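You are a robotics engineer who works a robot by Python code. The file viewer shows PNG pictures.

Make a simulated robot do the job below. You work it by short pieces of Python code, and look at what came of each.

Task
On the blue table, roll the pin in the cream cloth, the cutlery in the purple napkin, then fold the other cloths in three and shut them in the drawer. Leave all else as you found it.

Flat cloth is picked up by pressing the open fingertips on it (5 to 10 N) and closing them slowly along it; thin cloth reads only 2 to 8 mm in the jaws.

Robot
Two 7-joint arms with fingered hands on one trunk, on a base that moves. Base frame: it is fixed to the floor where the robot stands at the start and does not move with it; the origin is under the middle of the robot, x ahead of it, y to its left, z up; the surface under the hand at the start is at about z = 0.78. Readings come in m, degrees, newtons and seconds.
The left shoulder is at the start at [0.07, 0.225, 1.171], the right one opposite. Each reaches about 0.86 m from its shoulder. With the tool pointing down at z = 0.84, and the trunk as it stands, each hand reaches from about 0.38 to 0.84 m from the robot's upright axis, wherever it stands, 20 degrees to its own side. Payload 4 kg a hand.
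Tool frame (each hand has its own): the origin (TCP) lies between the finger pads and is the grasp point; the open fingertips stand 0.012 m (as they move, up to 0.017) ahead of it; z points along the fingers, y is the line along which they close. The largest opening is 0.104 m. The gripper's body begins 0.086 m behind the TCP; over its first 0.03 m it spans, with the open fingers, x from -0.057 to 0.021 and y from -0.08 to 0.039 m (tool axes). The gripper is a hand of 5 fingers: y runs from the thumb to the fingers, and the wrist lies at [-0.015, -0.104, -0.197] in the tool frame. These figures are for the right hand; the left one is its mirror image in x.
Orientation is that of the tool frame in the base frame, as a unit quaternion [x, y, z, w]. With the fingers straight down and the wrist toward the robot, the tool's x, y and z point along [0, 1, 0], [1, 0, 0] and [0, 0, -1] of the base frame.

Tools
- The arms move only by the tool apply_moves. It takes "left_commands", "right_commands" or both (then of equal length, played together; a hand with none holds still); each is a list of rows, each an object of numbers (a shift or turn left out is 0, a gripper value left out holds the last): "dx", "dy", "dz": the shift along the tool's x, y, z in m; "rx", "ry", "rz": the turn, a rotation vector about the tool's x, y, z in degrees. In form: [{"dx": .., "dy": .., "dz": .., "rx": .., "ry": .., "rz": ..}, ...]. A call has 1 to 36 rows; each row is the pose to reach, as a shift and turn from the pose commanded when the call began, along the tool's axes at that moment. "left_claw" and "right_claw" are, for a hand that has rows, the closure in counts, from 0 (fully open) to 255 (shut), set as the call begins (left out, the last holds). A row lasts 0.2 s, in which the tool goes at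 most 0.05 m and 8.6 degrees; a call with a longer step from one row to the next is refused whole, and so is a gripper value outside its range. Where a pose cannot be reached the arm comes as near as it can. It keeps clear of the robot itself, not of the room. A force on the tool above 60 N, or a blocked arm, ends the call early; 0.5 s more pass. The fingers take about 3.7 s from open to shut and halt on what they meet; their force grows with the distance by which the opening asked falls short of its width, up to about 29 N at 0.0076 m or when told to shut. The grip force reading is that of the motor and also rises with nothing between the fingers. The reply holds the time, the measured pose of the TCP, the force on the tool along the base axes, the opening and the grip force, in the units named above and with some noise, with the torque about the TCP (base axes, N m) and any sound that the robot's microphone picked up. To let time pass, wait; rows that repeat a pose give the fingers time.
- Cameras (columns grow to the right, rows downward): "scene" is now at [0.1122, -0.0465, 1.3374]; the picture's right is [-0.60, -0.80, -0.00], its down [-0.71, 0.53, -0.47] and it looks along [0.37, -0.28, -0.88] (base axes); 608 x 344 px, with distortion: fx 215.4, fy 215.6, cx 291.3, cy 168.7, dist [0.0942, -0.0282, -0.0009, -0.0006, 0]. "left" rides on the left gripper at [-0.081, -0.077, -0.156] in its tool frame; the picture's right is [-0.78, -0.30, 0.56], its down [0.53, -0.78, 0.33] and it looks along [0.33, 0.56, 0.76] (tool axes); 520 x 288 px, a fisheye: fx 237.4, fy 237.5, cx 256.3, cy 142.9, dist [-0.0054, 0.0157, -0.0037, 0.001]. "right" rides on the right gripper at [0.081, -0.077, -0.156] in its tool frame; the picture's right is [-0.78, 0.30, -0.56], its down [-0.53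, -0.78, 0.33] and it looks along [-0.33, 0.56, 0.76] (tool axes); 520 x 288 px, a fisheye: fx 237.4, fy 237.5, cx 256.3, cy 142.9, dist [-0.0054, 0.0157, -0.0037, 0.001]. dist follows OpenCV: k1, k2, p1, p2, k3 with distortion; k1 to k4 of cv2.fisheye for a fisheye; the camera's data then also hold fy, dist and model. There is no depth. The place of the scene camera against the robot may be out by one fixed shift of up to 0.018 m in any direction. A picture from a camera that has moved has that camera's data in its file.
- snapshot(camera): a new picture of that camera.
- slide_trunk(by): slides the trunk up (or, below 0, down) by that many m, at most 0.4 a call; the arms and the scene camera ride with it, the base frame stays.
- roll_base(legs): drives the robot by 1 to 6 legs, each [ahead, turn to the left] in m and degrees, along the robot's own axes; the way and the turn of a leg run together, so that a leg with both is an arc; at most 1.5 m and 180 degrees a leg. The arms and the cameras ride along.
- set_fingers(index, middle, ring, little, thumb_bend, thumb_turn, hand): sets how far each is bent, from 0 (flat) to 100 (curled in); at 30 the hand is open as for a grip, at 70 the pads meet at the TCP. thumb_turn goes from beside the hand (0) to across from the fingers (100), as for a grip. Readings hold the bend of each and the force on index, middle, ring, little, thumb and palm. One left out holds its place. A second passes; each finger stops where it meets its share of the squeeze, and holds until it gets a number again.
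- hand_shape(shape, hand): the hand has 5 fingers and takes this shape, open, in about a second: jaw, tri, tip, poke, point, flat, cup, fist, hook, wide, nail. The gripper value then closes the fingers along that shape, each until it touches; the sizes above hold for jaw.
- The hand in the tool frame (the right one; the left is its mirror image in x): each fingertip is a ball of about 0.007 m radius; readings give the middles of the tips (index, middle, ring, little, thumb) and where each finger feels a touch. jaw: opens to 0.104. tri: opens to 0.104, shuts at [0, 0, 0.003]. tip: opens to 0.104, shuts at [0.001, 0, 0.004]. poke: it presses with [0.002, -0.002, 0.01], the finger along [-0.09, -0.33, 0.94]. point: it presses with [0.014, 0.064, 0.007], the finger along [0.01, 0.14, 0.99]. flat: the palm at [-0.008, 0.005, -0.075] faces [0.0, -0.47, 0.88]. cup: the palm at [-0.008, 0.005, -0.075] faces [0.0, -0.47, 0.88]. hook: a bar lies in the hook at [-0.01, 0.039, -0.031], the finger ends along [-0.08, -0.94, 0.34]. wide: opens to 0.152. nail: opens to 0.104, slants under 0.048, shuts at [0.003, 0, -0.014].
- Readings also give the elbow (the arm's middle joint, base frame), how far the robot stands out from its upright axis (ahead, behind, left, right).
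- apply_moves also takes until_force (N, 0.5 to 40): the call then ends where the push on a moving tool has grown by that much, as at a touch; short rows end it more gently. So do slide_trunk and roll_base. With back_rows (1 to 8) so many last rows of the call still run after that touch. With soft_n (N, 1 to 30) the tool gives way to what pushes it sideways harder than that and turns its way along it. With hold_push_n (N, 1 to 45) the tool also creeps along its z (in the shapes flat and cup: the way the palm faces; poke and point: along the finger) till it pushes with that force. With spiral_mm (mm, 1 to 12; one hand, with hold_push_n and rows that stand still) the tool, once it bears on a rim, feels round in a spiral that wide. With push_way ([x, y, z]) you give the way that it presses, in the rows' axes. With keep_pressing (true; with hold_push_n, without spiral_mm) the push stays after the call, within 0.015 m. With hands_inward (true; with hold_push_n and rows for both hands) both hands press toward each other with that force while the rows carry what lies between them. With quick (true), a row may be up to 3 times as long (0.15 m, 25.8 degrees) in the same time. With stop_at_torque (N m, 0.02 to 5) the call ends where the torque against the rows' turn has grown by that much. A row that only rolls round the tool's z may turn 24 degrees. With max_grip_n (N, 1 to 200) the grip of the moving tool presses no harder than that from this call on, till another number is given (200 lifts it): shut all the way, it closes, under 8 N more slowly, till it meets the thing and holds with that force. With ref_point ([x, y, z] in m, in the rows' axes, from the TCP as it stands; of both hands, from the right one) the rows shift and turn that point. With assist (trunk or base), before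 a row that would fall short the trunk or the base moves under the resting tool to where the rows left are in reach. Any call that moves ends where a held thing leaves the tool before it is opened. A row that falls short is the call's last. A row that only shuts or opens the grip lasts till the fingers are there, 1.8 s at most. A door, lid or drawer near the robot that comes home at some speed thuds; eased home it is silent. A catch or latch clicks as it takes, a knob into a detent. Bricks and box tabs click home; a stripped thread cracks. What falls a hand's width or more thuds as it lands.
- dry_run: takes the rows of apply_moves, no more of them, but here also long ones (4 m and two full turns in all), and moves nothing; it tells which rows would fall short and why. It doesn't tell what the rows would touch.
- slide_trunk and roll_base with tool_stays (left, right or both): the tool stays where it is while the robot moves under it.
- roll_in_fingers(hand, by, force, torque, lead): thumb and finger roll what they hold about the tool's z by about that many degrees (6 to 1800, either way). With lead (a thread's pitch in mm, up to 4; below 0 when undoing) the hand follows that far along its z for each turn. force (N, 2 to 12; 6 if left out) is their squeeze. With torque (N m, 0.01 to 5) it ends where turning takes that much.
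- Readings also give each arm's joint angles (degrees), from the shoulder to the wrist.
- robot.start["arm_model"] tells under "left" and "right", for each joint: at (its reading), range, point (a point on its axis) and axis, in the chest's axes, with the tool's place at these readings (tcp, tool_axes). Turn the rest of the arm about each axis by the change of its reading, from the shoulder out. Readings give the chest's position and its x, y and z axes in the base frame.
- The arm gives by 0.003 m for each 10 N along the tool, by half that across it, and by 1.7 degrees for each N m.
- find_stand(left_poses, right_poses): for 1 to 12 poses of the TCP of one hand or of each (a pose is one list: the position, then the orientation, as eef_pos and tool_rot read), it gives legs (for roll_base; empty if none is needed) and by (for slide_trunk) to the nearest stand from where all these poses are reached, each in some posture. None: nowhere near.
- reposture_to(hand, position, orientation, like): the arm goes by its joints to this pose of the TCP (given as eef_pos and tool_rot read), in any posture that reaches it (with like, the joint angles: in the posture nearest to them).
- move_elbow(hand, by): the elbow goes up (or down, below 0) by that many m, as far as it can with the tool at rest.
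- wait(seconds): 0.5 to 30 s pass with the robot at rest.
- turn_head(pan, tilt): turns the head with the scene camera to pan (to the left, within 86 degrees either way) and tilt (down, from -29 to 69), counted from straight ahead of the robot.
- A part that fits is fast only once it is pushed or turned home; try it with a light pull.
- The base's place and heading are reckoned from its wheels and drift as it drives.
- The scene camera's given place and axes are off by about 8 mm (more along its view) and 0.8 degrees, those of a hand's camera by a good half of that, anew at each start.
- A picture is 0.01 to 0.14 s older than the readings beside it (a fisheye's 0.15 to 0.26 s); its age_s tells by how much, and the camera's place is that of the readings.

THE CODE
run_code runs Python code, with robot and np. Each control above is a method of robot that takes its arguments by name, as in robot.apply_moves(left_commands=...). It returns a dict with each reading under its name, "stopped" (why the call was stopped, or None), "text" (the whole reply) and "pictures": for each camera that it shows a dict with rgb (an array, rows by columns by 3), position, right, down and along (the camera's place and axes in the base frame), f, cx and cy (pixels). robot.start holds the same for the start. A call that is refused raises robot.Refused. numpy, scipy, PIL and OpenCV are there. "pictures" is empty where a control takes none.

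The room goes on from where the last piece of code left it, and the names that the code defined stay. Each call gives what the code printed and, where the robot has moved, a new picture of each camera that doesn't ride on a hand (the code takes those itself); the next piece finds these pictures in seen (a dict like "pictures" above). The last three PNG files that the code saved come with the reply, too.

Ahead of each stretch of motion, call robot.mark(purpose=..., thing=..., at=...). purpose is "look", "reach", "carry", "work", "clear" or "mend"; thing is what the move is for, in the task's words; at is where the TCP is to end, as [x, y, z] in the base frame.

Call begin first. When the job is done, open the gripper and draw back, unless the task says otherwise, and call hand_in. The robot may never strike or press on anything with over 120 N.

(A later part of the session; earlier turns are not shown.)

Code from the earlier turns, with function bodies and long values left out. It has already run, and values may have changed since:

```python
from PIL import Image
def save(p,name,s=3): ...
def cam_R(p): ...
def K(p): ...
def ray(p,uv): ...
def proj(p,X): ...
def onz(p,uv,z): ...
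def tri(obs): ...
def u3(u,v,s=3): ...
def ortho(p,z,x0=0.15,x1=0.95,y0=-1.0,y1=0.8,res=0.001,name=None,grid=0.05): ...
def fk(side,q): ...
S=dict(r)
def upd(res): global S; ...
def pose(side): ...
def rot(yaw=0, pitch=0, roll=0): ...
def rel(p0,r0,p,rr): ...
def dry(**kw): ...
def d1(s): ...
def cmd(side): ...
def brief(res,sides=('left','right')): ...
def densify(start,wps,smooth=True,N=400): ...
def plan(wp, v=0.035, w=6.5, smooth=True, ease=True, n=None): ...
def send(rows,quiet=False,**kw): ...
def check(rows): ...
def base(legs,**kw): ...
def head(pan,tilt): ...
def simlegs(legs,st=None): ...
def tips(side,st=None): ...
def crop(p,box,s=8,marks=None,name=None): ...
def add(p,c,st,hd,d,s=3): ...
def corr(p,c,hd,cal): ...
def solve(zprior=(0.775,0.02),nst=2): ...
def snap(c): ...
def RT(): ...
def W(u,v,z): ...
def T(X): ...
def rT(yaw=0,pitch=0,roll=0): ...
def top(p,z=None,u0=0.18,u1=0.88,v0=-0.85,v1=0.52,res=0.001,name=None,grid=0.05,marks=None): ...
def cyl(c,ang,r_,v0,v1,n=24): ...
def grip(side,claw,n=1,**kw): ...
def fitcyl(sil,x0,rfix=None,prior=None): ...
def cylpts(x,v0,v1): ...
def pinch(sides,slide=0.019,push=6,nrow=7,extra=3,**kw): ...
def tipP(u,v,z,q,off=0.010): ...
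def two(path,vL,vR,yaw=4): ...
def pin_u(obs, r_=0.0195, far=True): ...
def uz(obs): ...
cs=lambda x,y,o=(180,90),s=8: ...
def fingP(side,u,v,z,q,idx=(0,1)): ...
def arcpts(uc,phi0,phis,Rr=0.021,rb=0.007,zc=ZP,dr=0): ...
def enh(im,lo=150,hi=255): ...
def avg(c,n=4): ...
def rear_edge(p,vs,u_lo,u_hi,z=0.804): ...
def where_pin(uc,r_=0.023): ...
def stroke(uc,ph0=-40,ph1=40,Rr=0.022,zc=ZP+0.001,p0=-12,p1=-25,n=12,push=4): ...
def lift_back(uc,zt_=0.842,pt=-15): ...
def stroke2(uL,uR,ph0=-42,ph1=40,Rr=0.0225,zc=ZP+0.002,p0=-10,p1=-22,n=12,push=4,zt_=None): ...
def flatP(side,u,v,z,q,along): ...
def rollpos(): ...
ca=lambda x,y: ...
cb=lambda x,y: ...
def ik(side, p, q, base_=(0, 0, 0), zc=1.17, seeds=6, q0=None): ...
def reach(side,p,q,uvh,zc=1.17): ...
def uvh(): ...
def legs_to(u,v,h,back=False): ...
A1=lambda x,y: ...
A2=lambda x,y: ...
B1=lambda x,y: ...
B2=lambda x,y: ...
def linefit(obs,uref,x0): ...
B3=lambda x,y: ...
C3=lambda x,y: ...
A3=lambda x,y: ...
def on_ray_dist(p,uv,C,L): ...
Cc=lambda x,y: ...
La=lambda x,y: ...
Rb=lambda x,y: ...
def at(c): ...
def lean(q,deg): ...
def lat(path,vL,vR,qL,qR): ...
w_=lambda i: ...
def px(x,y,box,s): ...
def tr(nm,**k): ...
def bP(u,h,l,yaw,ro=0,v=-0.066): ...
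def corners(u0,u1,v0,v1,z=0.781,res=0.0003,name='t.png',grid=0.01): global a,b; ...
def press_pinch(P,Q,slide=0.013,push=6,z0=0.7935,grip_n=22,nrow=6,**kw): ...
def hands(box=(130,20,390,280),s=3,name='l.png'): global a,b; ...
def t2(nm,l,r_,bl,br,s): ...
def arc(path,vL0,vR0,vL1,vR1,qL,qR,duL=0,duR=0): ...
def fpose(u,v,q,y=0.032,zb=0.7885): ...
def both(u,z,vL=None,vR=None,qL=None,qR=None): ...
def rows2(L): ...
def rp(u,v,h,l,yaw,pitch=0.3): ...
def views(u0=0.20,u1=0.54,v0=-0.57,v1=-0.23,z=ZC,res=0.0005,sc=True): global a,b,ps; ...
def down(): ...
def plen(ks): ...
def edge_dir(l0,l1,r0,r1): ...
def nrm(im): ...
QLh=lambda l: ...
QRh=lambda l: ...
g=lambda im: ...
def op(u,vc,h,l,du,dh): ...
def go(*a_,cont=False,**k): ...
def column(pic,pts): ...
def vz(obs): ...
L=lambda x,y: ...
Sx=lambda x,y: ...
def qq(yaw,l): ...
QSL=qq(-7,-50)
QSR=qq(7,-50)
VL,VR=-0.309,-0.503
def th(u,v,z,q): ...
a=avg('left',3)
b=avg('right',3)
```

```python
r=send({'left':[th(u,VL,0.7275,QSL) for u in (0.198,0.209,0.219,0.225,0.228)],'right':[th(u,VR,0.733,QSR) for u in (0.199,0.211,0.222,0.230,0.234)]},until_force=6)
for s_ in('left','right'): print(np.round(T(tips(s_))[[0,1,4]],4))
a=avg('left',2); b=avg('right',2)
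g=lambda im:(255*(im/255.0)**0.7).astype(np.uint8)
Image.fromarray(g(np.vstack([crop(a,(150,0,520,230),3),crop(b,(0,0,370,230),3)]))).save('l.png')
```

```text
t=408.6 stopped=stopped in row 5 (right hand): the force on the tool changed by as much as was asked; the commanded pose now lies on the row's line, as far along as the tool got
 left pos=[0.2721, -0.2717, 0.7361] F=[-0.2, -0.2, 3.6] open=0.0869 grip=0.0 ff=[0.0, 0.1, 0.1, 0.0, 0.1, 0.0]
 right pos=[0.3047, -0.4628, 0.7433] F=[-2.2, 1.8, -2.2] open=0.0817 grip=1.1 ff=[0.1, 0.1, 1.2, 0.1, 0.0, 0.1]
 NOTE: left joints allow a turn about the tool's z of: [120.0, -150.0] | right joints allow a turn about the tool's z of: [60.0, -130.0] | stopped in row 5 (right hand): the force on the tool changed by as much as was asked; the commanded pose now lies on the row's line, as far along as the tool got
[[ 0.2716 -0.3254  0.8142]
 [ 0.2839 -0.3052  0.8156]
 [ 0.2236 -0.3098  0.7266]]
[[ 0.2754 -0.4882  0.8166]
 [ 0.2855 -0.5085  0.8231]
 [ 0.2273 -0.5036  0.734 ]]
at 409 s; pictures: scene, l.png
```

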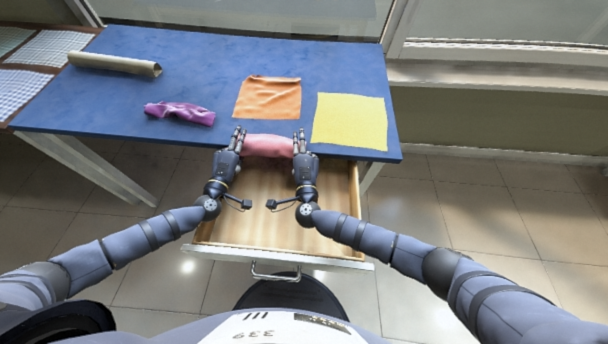

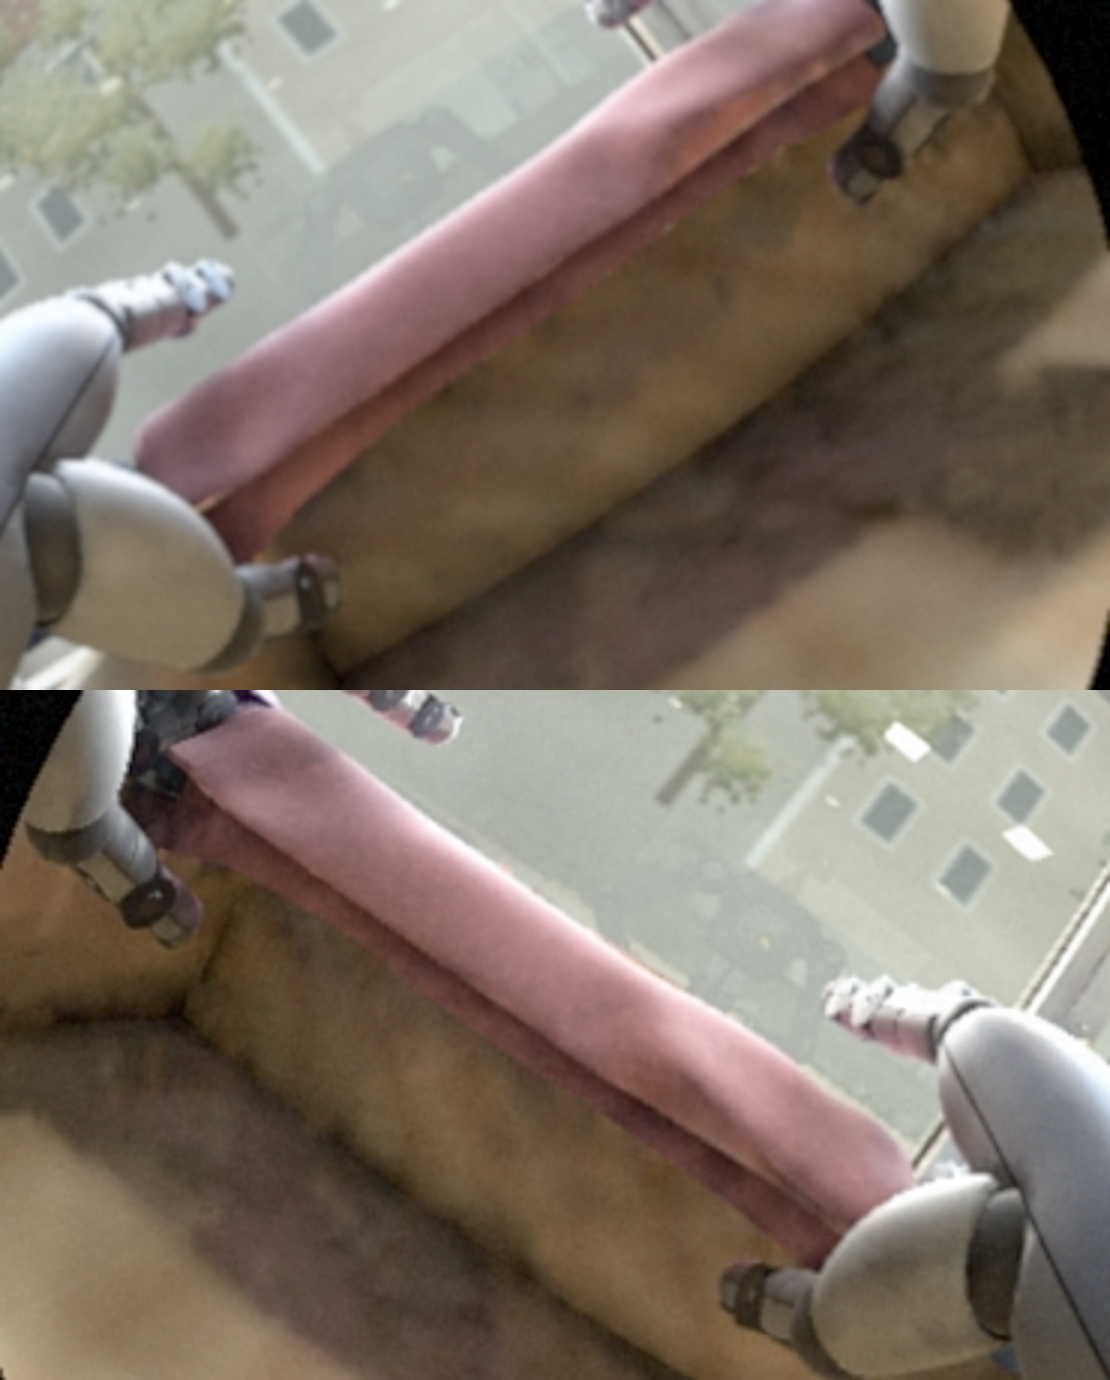

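```python
QSR2=qq(4,-62)
r=go(left=[th(0.2245,VL,0.7275,QSL),th(0.2258,VL,0.729,QSL)],right=[th(0.228,VR,0.733,qq(5.5,-56)),th(0.2335,VR,0.734,QSR2)],v=0.004,w=3,until_force=7)
for s_ in('left','right'): print(np.round(T(tips(s_))[[0,1,4]],4))
if not r['stopped']:
    Lp=[(0.2255,0.735),(0.221,0.742),(0.215,0.751),(0.2135,0.760),(0.216,0.768),(0.222,0.773)]
    Rp=[(0.2325,0.7385),(0.227,0.743),(0.220,0.751),(0.217,0.760),(0.218,0.768),(0.222,0.773)]
    go(left=[th(u,VL,z,QSL) for u,z in Lp],right=[th(u,VR,z,qq(4+i*0.5,-62+i*2)) for i,(u,z) in enumerate(Rp)],v=0.006,w=3)
    for s_ in('left','right'): print(np.round(T(tips(s_))[[0,1,4]],4))
a=avg('left',2); b=avg('right',2)
Image.fromarray(g(np.vstack([crop(a,(150,0,520,230),3),crop(b,(0,0,370,230),3)]))).save('l.png')
```

```text
t=410.1 stopped=None
 left pos=[0.2735, -0.2709, 0.7389] F=[0.5, 1.0, 1.6] open=0.0869 grip=0.0 ff=[0.0, 0.0, 0.0, 0.0, 0.1, 0.0]
 right pos=[0.3079, -0.4612, 0.7428] F=[-1.2, 1.6, -1.6] open=0.0815 grip=0.1 ff=[0.0, 0.0, 0.0, 0.1, 0.0, 0.0]
 NOTE: left joints allow a turn about the tool's z of: [120.0, -150.0] | right joints allow a turn about the tool's z of: [50.0, -230.0]
[[ 0.2726 -0.3257  0.8171]
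 [ 0.2849 -0.3056  0.8188]
 [ 0.2252 -0.3092  0.7294]]
[[ 0.2632 -0.4897  0.8224]
 [ 0.2716 -0.5104  0.8317]
 [ 0.2327 -0.5022  0.7329]]
t=412.6 stopped=None
 left pos=[0.27, -0.2717, 0.7835] F=[-0.1, 0.8, 3.3] open=0.0869 grip=0.0 ff=[0.1, 0.0, 0.0, 0.0, 0.0, 0.0]
 right pos=[0.2988, -0.4622, 0.7816] F=[-1.1, 1.6, -2.6] open=0.0817 grip=0.0 ff=[0.1, 0.0, 0.0, 0.1, 0.0, 0.0]
 NOTE: left joints allow a turn about the tool's z of: [120.0, -140.0] | right joints allow a turn about the tool's z of: [60.0, -130.0]
[[ 0.2691 -0.3257  0.8617]
 [ 0.2814 -0.3056  0.8634]
 [ 0.2216 -0.3094  0.774 ]]
[[ 0.2668 -0.4868  0.8562]
 [ 0.2772 -0.5067  0.8631]
 [ 0.2219 -0.5021  0.7722]]
at 413 s; pictures: scene, l.png
```

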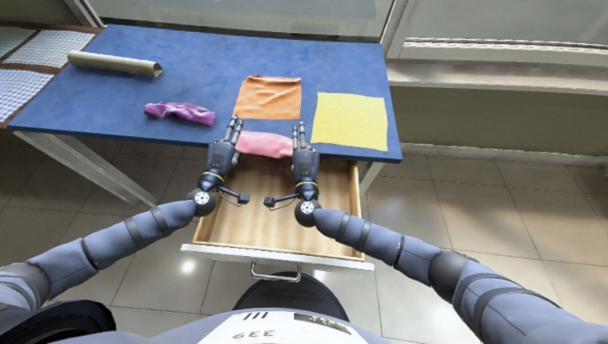

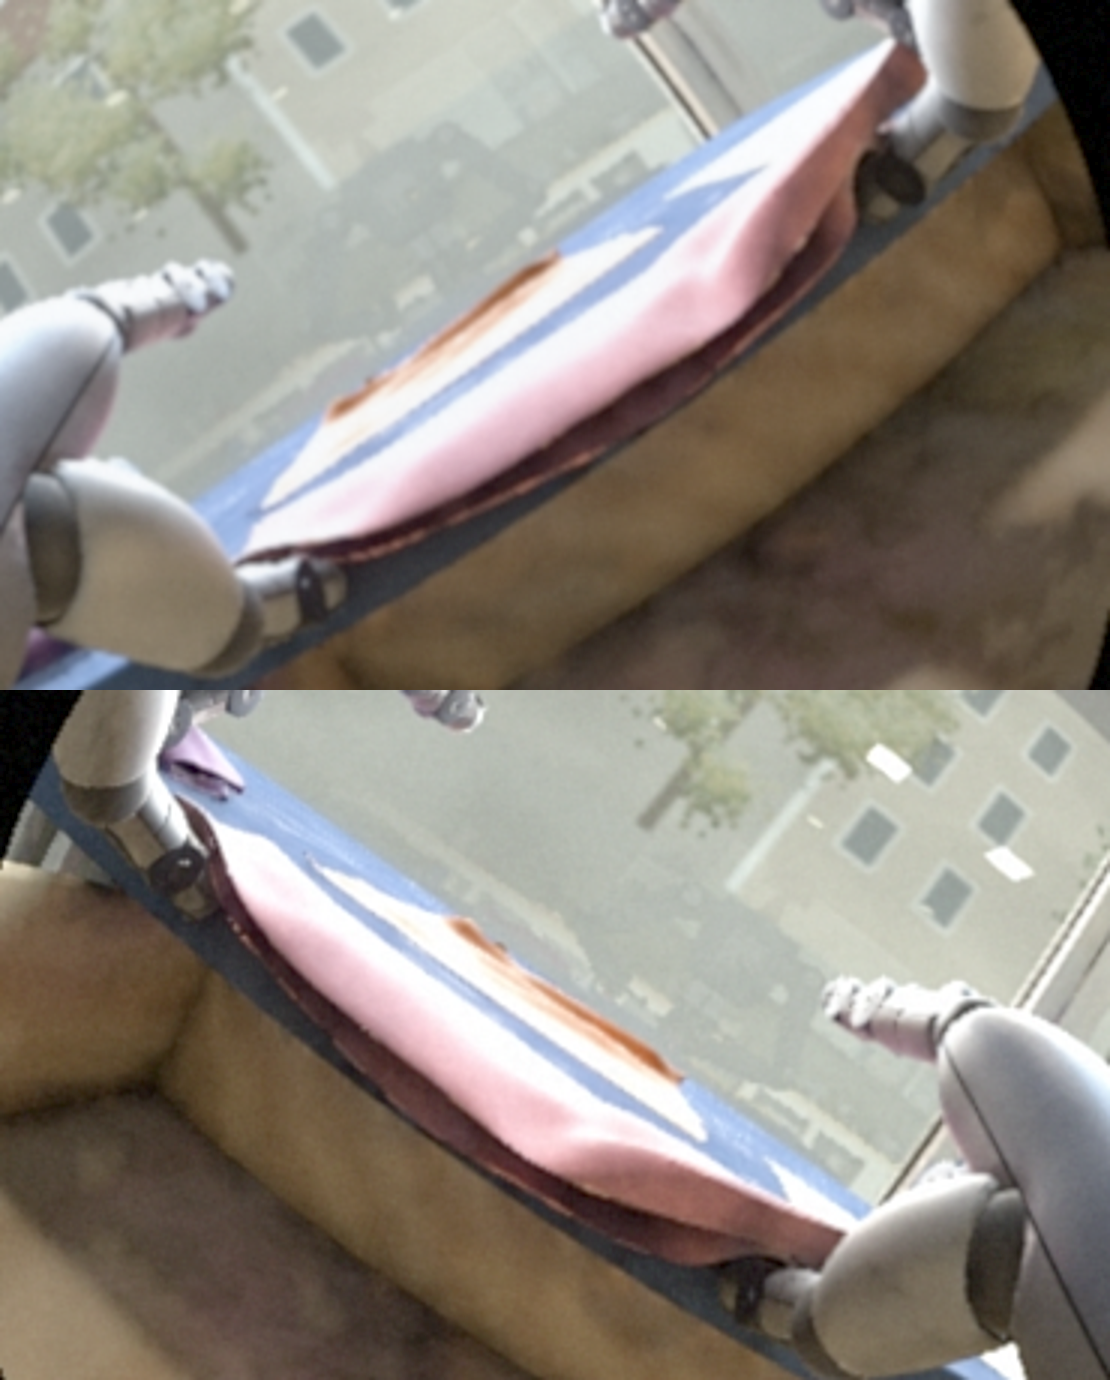

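```python
QSR2=qq(6.5,-51)
for s_ in('left','right'): upd(robot.set_fingers(index=68,middle=68,hand=s_))
print(S['left_bend'],S['right_bend'])
send({'left':[th(0.2225,VL,z,QSL) for z in(0.777,0.781,0.784,0.785,0.785,0.785)],'right':[th(0.2225,VR,z,QSR2) for z in(0.777,0.781,0.784,0.785,0.785,0.785)]})
for s_ in('left','right'): print(S[s_+'_bend'],np.round(T(tips(s_))[[0,1,4]],4))
a=avg('left',2); b=avg('right',2)
Image.fromarray(g(np.vstack([crop(a,(150,0,520,230),3),crop(b,(0,0,370,230),3)]))).save('l.png')
```

```text
[55.0, 54.0, 95.0, 96.0, 68.0, 100.0] [34.0, 28.0, 95.0, 96.0, 69.0, 100.0]
t=416.8 stopped=None
 left pos=[0.2711, -0.2713, 0.795] F=[0.5, -1.3, 2.3] open=0.0059 grip=0.1 ff=[0.0, 0.0, 0.0, 0.0, 0.0, 0.0]
 right pos=[0.2996, -0.4628, 0.7935] F=[-0.7, 1.4, -2.7] open=0.0068 grip=0.0 ff=[0.0, 0.1, 0.0, 0.1, 0.0, 0.0]
 NOTE: left joints allow a turn about the tool's z of: [110.0, -140.0] | right joints allow a turn about the tool's z of: [60.0, -130.0]
[67.0, 68.0, 95.0, 96.0, 68.0, 100.0] [[ 0.2351 -0.3158  0.8003]
 [ 0.2374 -0.2998  0.8006]
 [ 0.2225 -0.3075  0.7859]]
[66.0, 65.0, 95.0, 96.0, 68.0, 100.0] [[ 0.236  -0.495   0.7984]
 [ 0.2387 -0.512   0.7991]
 [ 0.2224 -0.5028  0.7842]]
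at 417 s; pictures: scene, l.png
```

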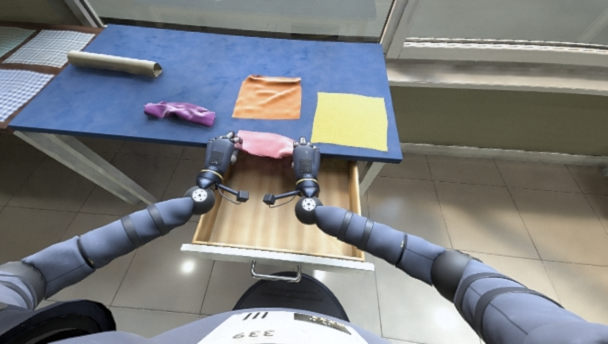

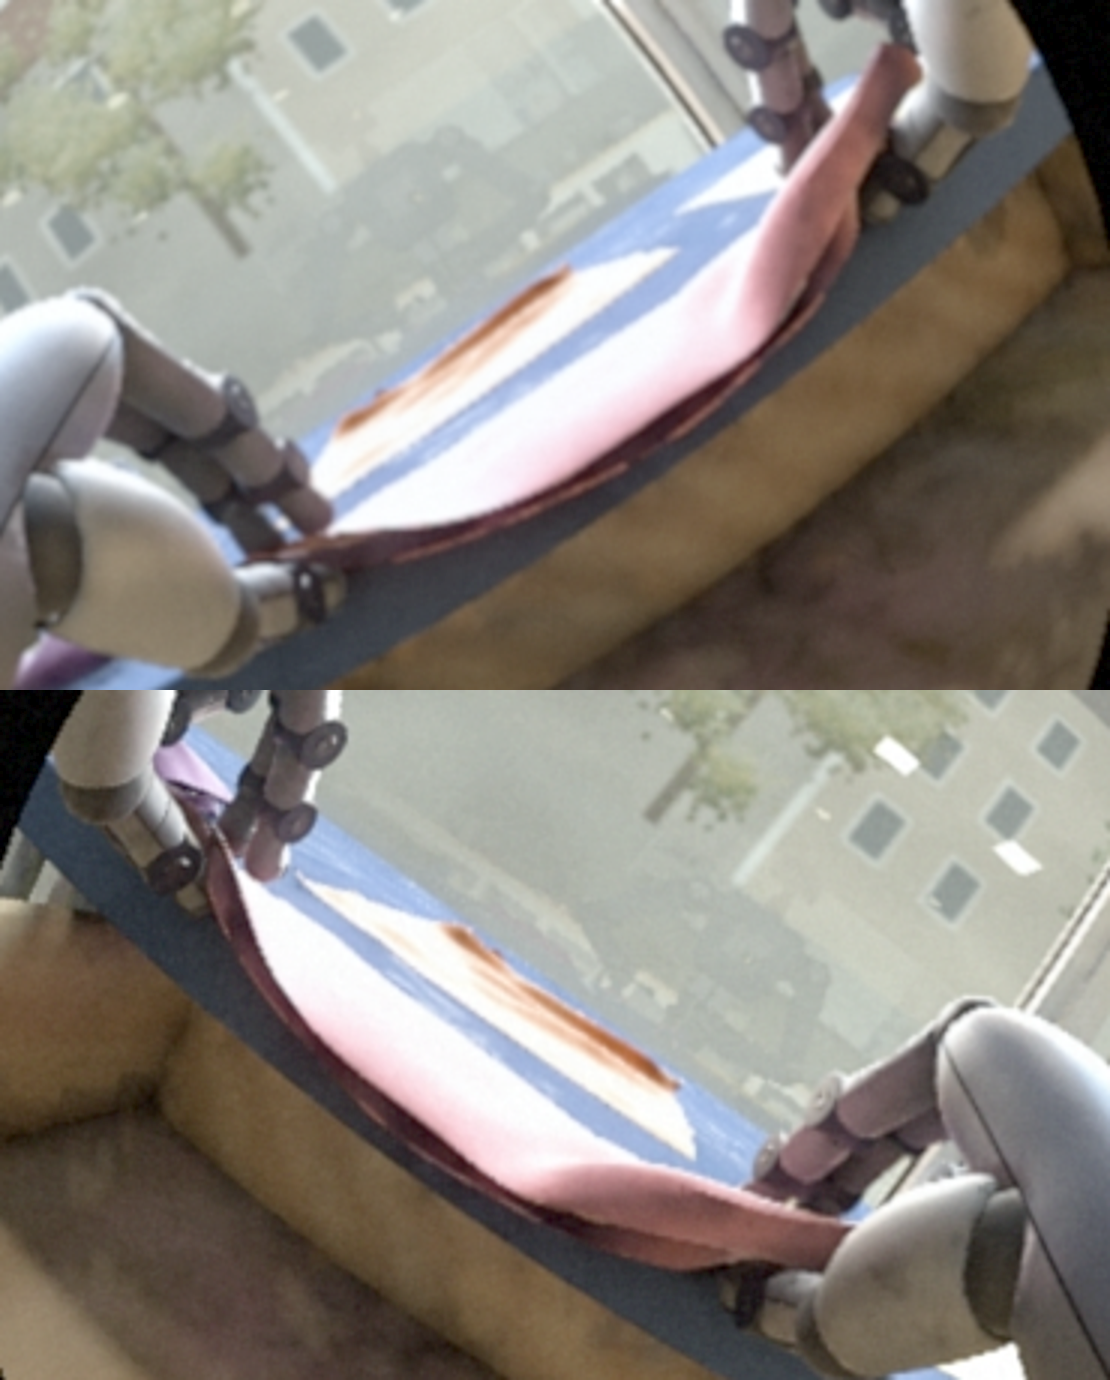

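```python
grip(['left','right'],255,n=4,max_grip_n=14)
for s_ in('left','right'): print(S[s_+'_bend'],np.round(T(tips(s_))[[0,1,4]],4))
robot.mark(purpose='carry',thing='pink cloth',at=list(map(float,W(0.175,-0.555,0.665))))
def sp(u,vc,z,l,hw=0.099,yw=7): return ((W(u,vc+hw,z),qq(-yw,l)),(W(u,vc-hw,z),qq(yw,l)))
def go2(seq,**k): return go(left=[x[0] for x in seq],right=[x[1] for x in seq],**k)
go2([sp(0.218,-0.406,0.812,-50,0.098),sp(0.185,-0.42,0.822,-48,0.099),sp(0.16,-0.445,0.805,-46,0.0995)],v=0.014,w=4)
a=avg('left',3); b=avg('right',3); ps=avg('scene',3)
Image.fromarray(g(np.vstack([crop(a,(130,0,520,288),3)[:760],crop(b,(0,0,390,288),3)[:760]]))).save('l.png'); crop(ps,(190,110,390,260),5,None,'s.png');
```

```text
t=419.1 stopped=None
 left pos=[0.2707, -0.2717, 0.7958] F=[-0.2, -0.9, 3.5] open=0.0000 grip=14.3 ff=[0.1, 0.0, 0.0, 0.0, 0.0, 0.0]
 right pos=[0.2992, -0.463, 0.7942] F=[-0.7, 0.9, -0.4] open=0.0000 grip=13.9 ff=[0.0, 0.0, 0.0, 0.1, 0.1, 0.1]
 NOTE: left joints allow a turn about the tool's z of: [110.0, -140.0] | right joints allow a turn about the tool's z of: [60.0, -130.0]
[68.0, 71.0, 100.0, 100.0, 70.0, 100.0] [[ 0.2307 -0.3206  0.7957]
 [ 0.233  -0.3005  0.7968]
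 [ 0.2247 -0.309   0.7885]]
[67.0, 71.0, 100.0, 100.0, 70.0, 100.0] [[ 0.2316 -0.4932  0.7961]
 [ 0.2311 -0.5092  0.7934]
 [ 0.2237 -0.4988  0.7863]]
t=421.4 stopped=None
 left pos=[0.2102, -0.3173, 0.8056] F=[-0.2, 0.6, 4.0] open=0.0000 grip=14.0 ff=[0.0, 0.0, 0.0, 0.0, 0.0, 0.0]
 right pos=[0.241, -0.5137, 0.804] F=[-0.1, 3.1, -1.6] open=0.0000 grip=14.4 ff=[0.0, 0.0, 0.1, 0.0, 0.0, 0.1]
 NOTE: left joints allow a turn about the tool's z of: [110.0, -120.0] | right joints allow a turn about the tool's z of: [90.0, -130.0]
at 422 s; pictures: scene, l.png, s.png
```

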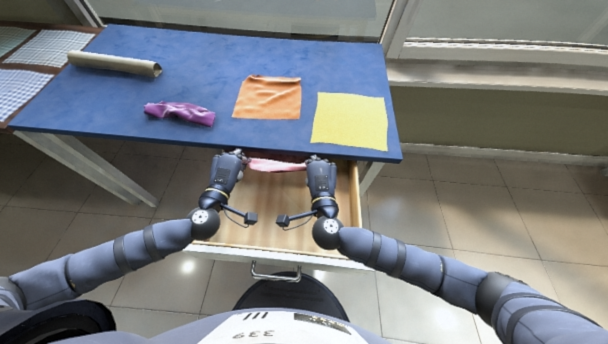

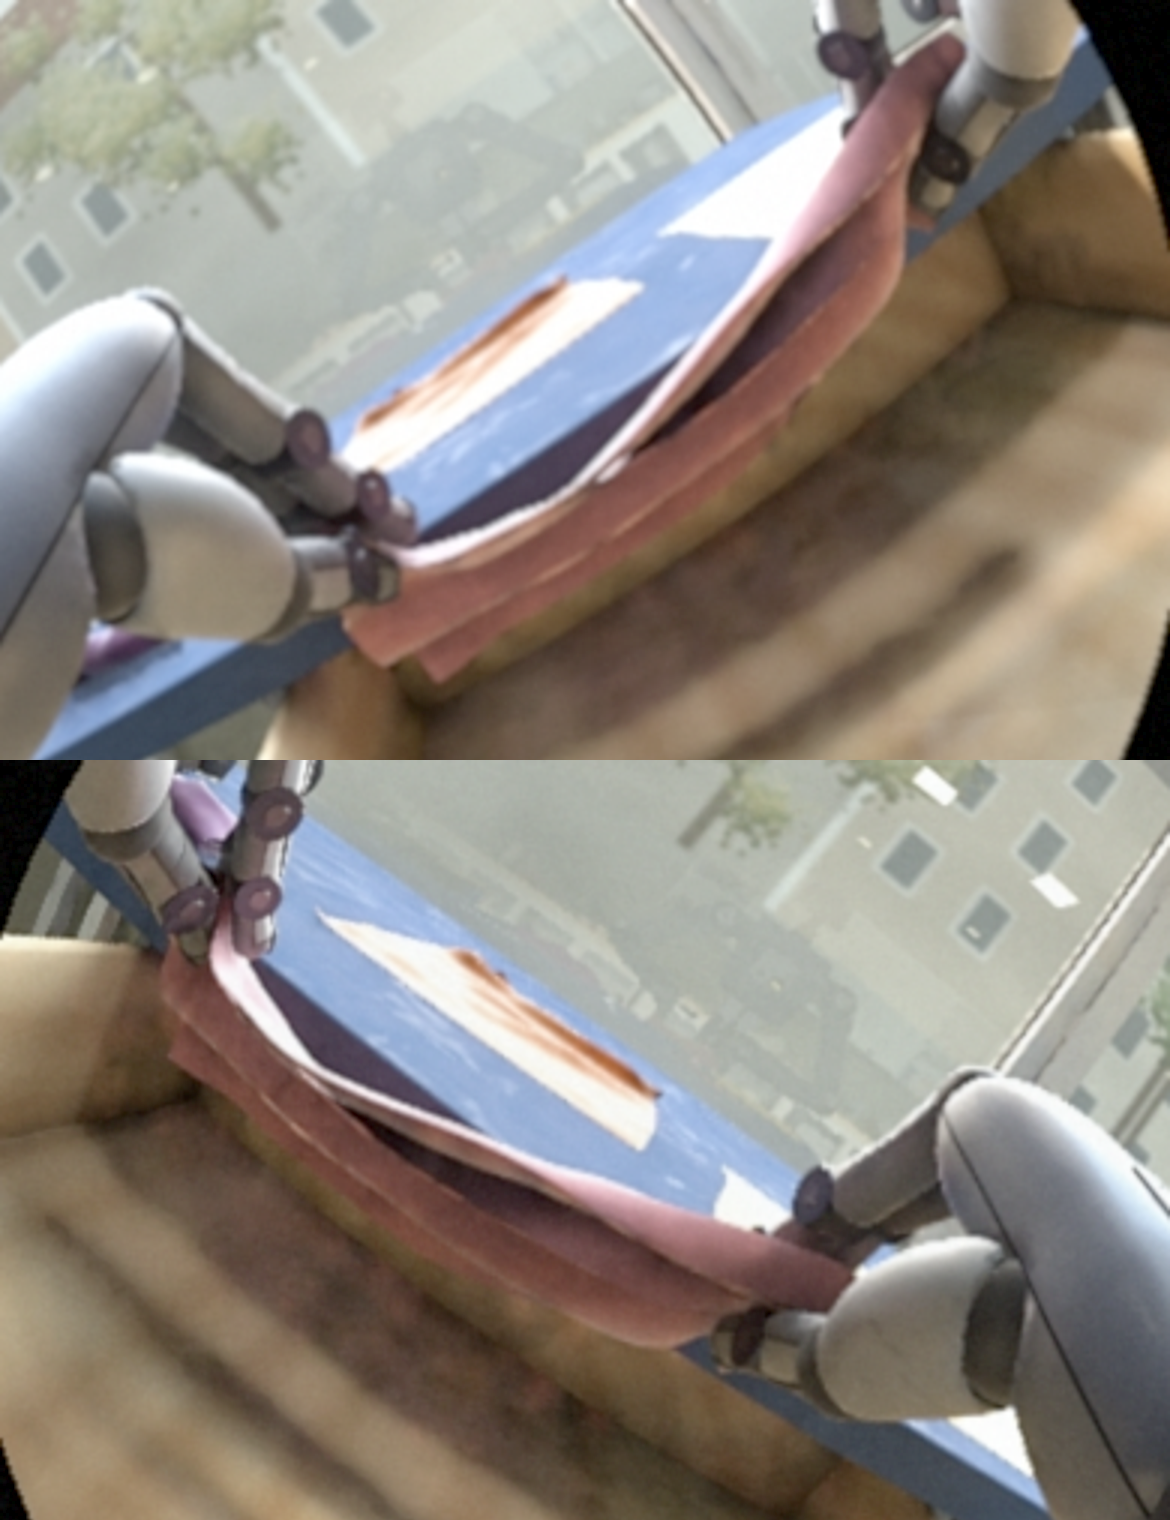

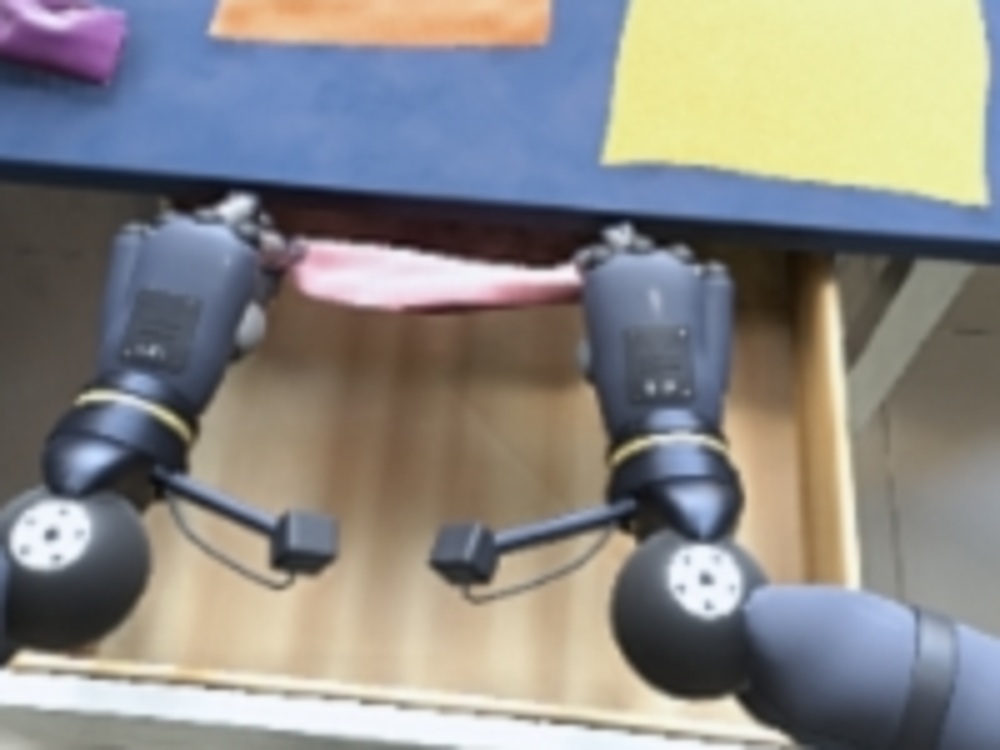

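```python
go2([sp(0.168,-0.462,0.765,-44,0.0995),sp(0.190,-0.47,0.722,-41,0.0995),sp(0.202,-0.47,0.696,-38,0.0995),sp(0.194,-0.47,0.680,-36,0.099)],v=0.014,w=4,until_force=8)
a=avg('left',2); b=avg('right',2)
Image.fromarray(g(np.vstack([crop(a,(130,0,520,288),3)[:760],crop(b,(0,0,390,288),3)[:760]]))).save('l.png')
print(S['left_elbow'],S['right_elbow'])
```

```text
t=428.6 stopped=None
 left pos=[0.2484, -0.3367, 0.6806] F=[0.0, -0.2, 2.2] open=0.0000 grip=13.6 ff=[0.0, 0.0, 0.0, 0.0, 0.0, 0.0]
 right pos=[0.2774, -0.5331, 0.6795] F=[-0.5, 0.5, -0.6] open=0.0000 grip=13.8 ff=[0.0, 0.0, 0.0, 0.1, 0.0, 0.1]
 NOTE: left joints allow a turn about the tool's z of: [310.0, -110.0] | right joints allow a turn about the tool's z of: [90.0, -320.0]
[-0.175, -0.146, 0.896] [-0.006, -0.877, 0.89]
at 429 s; pictures: scene, l.png
```

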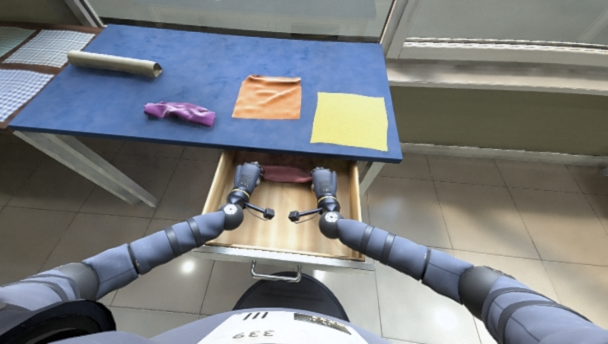

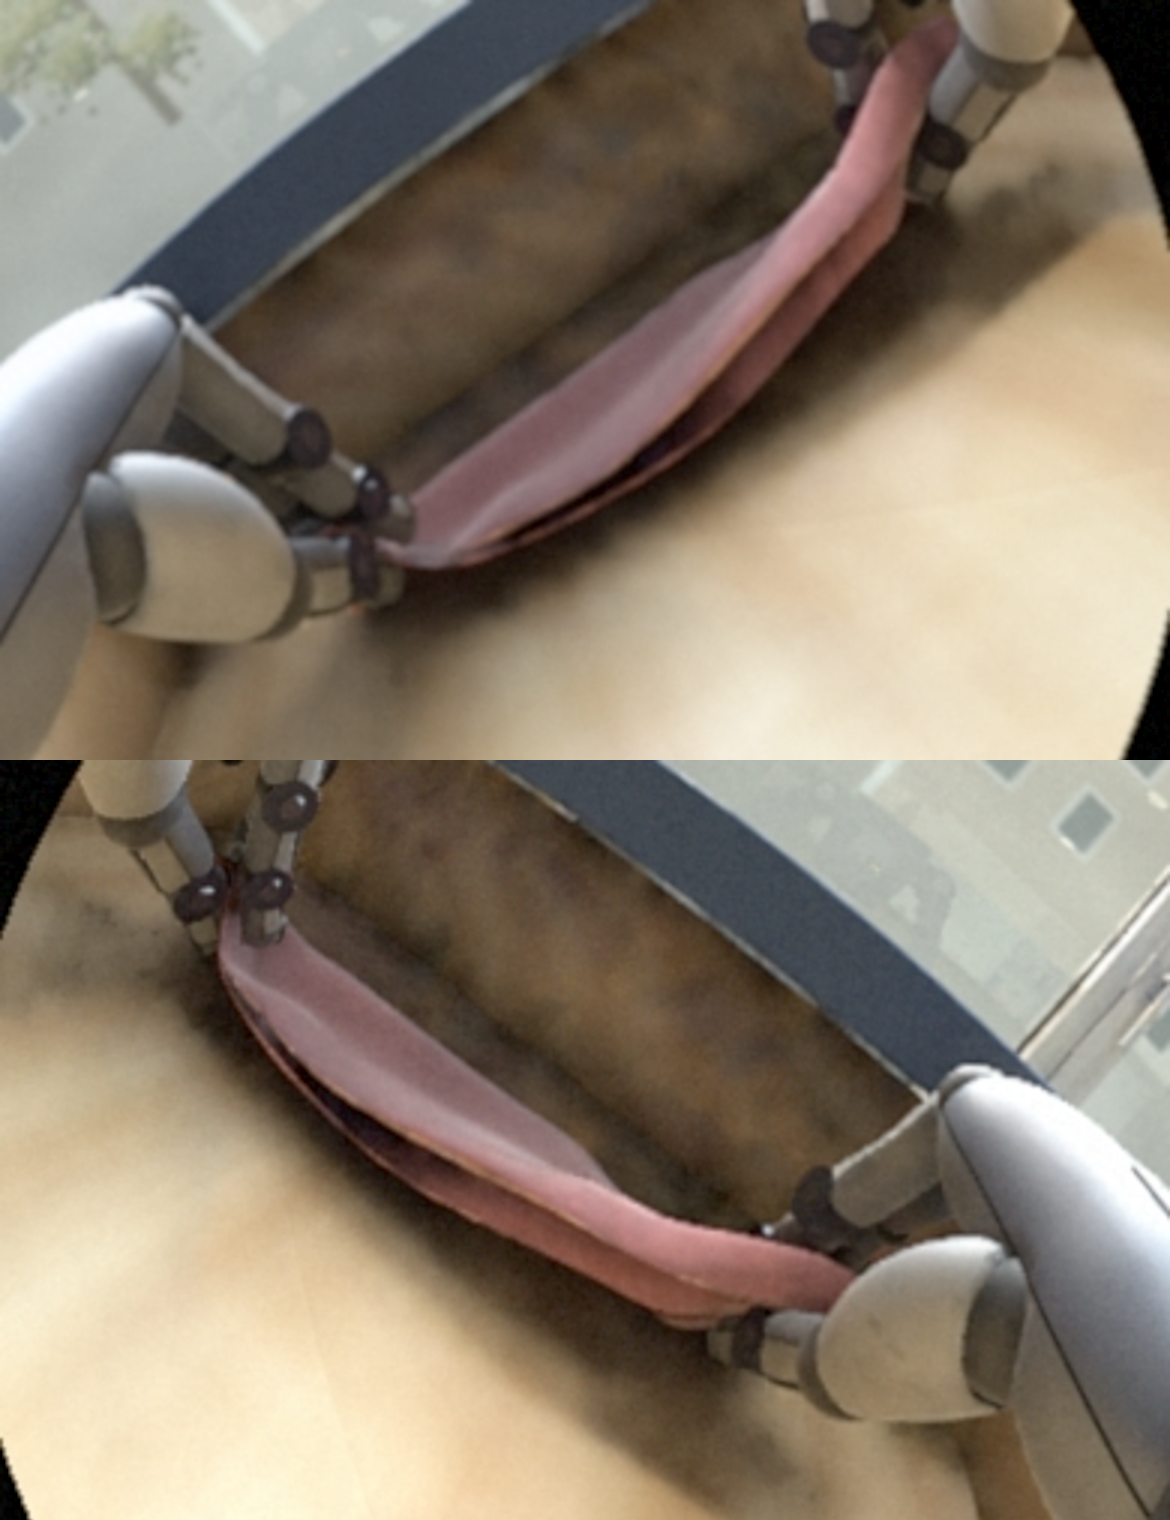

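```python
print(uvh())
for s in ['left','right']:
    print(s, T(pose(s)[0]))
print([k for k in S.keys()])
```

```text
[-0.3277 -0.5168  0.    ]
left [ 0.1946 -0.3704  0.6806]
right [ 0.1936 -0.5689  0.6795]
['stopped', 'text', 'time_s', 'left_eef_pos', 'left_tool_rot', 'left_wrist_force', 'left_moment', 'left_opening', 'left_grasp_force', 'left_shape', 'left_bend', 'left_finger forces', 'left_fingertips', 'left_joint angles', 'left_elbow', 'right_eef_pos', 'right_tool_rot', 'right_wrist_force', 'right_moment', 'right_opening', 'right_grasp_force', 'right_shape', 'right_bend', 'right_finger forces', 'right_fingertips', 'right_joint angles', 'right_elbow', 'trunk travel left (down, up)', 'robot x, y, heading', 'stands out', 'chest position', 'chest axes', 'head pan, tilt', 'pictures', "left joints allow a turn about the tool's z of", "right joints allow a turn about the tool's z of", 'left_mean force', 'left_touch', 'right_mean force', 'stopped in row 7 (left hand)', 'right_touch', 'stopped in row 3 (left hand)', 'stopped in row 4 (right hand)', 'stopped in row 3 (right hand)', 'stopped in row 5 (right hand)']
at 429 s; pictures: none, as the robot has not moved
```

```python
ps=avg('scene',4); a=avg('left',3); b=avg('right',3)
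crop(ps,(0,0,608,344),2,name='s.png')
Image.fromarray(np.hstack([crop(a,(0,0,520,288),2),crop(b,(0,0,520,288),2)])).save('l.png')
for s in ['left','right']:
    print(s,np.round(T(tips(s)),3), S[s+'_opening'],S[s+'_grasp_force'],S[s+'_wrist_force'], S[s+'_bend'], T(S[s+'_elbow']))
```

```text
left [[ 0.199 -0.381  0.679]
 [ 0.201 -0.361  0.68 ]
 [ 0.156 -0.341  0.731]
 [ 0.153 -0.328  0.734]
 [ 0.191 -0.37   0.674]] 0.0 13.6 [0.0, -0.2, 2.2] [68.0, 71.0, 100.0, 100.0, 70.0, 100.0] [-0.1951 -0.1178  0.896 ]
right [[ 0.2   -0.559  0.68 ]
 [ 0.199 -0.575  0.678]
 [ 0.155 -0.6    0.73 ]
 [ 0.153 -0.612  0.733]
 [ 0.19  -0.565  0.672]] 0.0 13.8 [-0.5, 0.5, -0.6] [67.0, 71.0, 100.0, 100.0, 70.0, 100.0] [-0.1386 -0.866   0.89  ]
at 429 s; pictures: s.png
```

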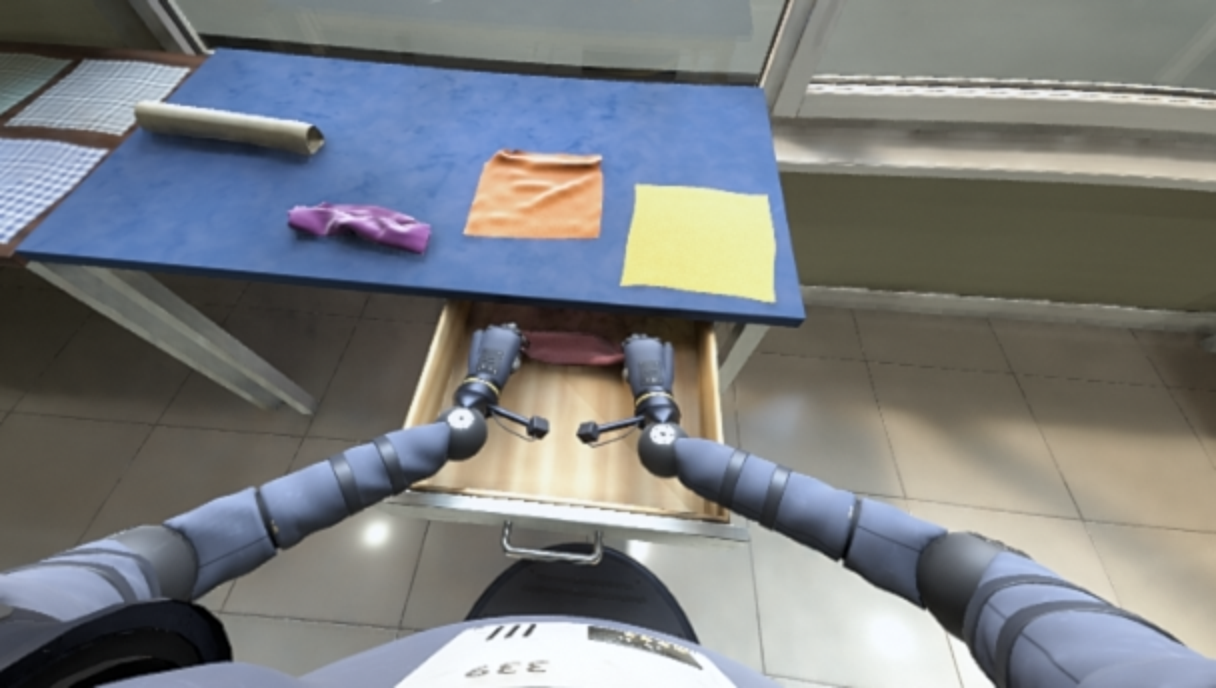

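View /tmp/l.png

```text
The path /tmp/l.png does not exist. Please provide a valid path.
```

```python
import os; print(os.getcwd())
Image.fromarray(np.hstack([g(crop(a,(0,0,520,288),2)),g(crop(b,(0,0,520,288),2))])).save('l.png')
```

```text
/workdir/runs/start0
at 429 s; pictures: none, as the robot has not moved
```

View /workdir/runs/start0/l.png

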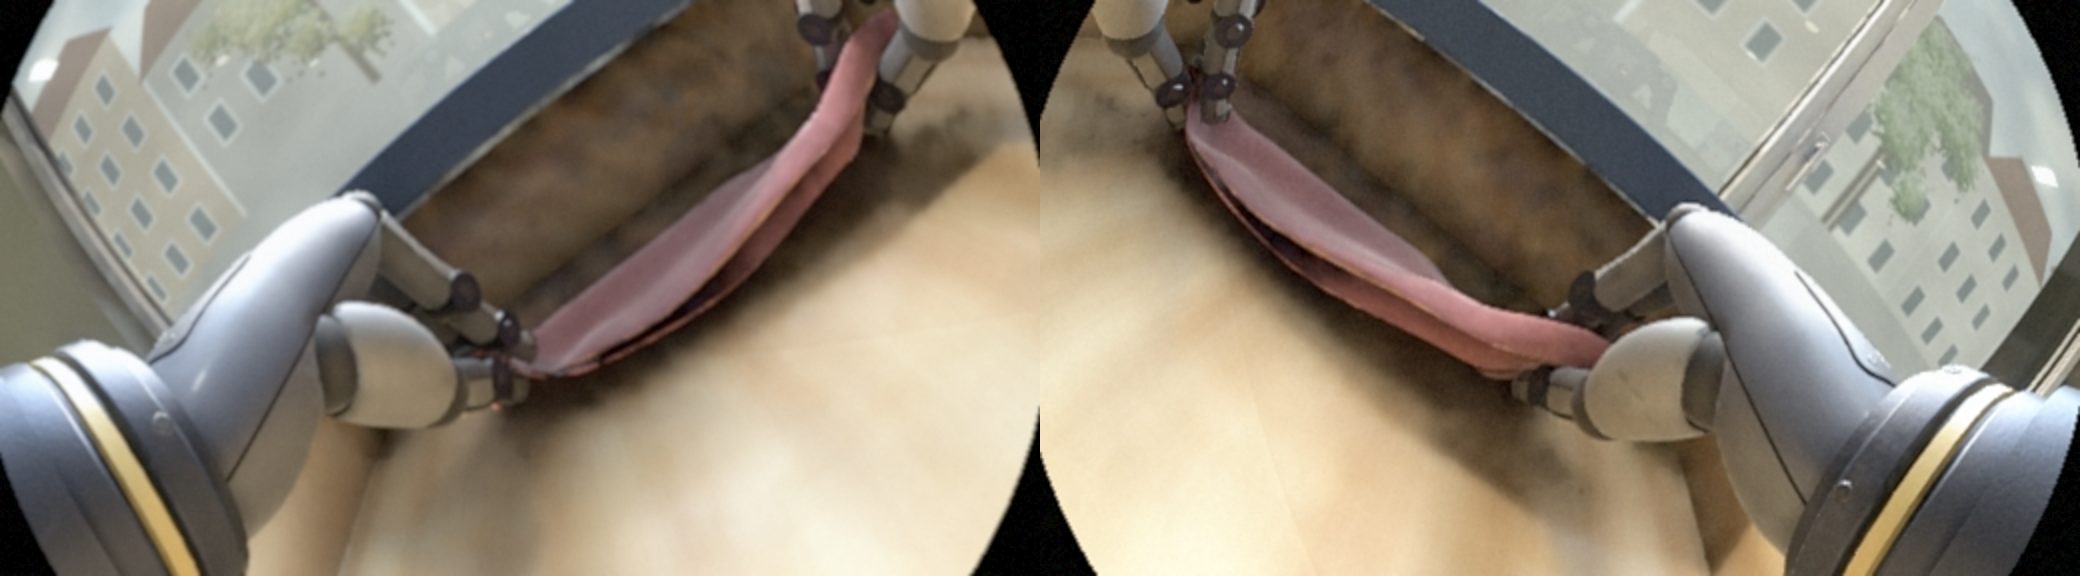

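```python
robot.mark(purpose='carry',thing='pink cloth',at=list(map(float,W(0.188,-0.47,0.666))))
r=go2([sp(0.188,-0.47,0.665,-35,0.100)],v=0.008,until_force=6,hold=1)
for s in ['left','right']:
    print(s,np.round(T(tips(s))[[0,1,4]],3), S[s+'_opening'],S[s+'_grasp_force'],S[s+'_wrist_force'], S[s+'_finger forces'])
a=avg('left',3); b=avg('right',3)
Image.fromarray(np.hstack([g(crop(a,(160,0,520,288),3)),g(crop(b,(0,0,360,288),3))])).save('l2.png')
```

```text
t=430.2 stopped=stopped in row 5 (right hand): the force on the tool changed by as much as was asked; the commanded pose now lies on the row's line, as far along as the tool got
 left pos=[0.2431, -0.3372, 0.6705] F=[0.0, -0.8, 4.3] open=0.0000 grip=14.4 ff=[0.0, 0.0, 0.1, 0.1, 0.0, 0.1]
 right pos=[0.2728, -0.5345, 0.6699] F=[-0.3, 0.9, 0.5] open=0.0000 grip=14.1 ff=[0.1, 0.0, 0.1, 0.0, 0.6, 0.0]
 NOTE: left joints allow a turn about the tool's z of: [310.0, -110.0] | right joints allow a turn about the tool's z of: [90.0, -320.0] | stopped in row 5 (right hand): the force on the tool changed by as much as was asked; the commanded pose now lies on the row's line, as far along as the tool got
left [[ 0.193 -0.381  0.669]
 [ 0.195 -0.361  0.669]
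 [ 0.186 -0.369  0.664]] 0.0 14.4 [0.0, -0.8, 4.3] [0.0, 0.0, 0.1, 0.1, 0.0, 0.1]
right [[ 0.195 -0.56   0.67 ]
 [ 0.194 -0.576  0.668]
 [ 0.185 -0.566  0.663]] 0.0 14.1 [-0.3, 0.9, 0.5] [0.1, 0.0, 0.1, 0.0, 0.6, 0.0]
at 430 s; pictures: scene
```

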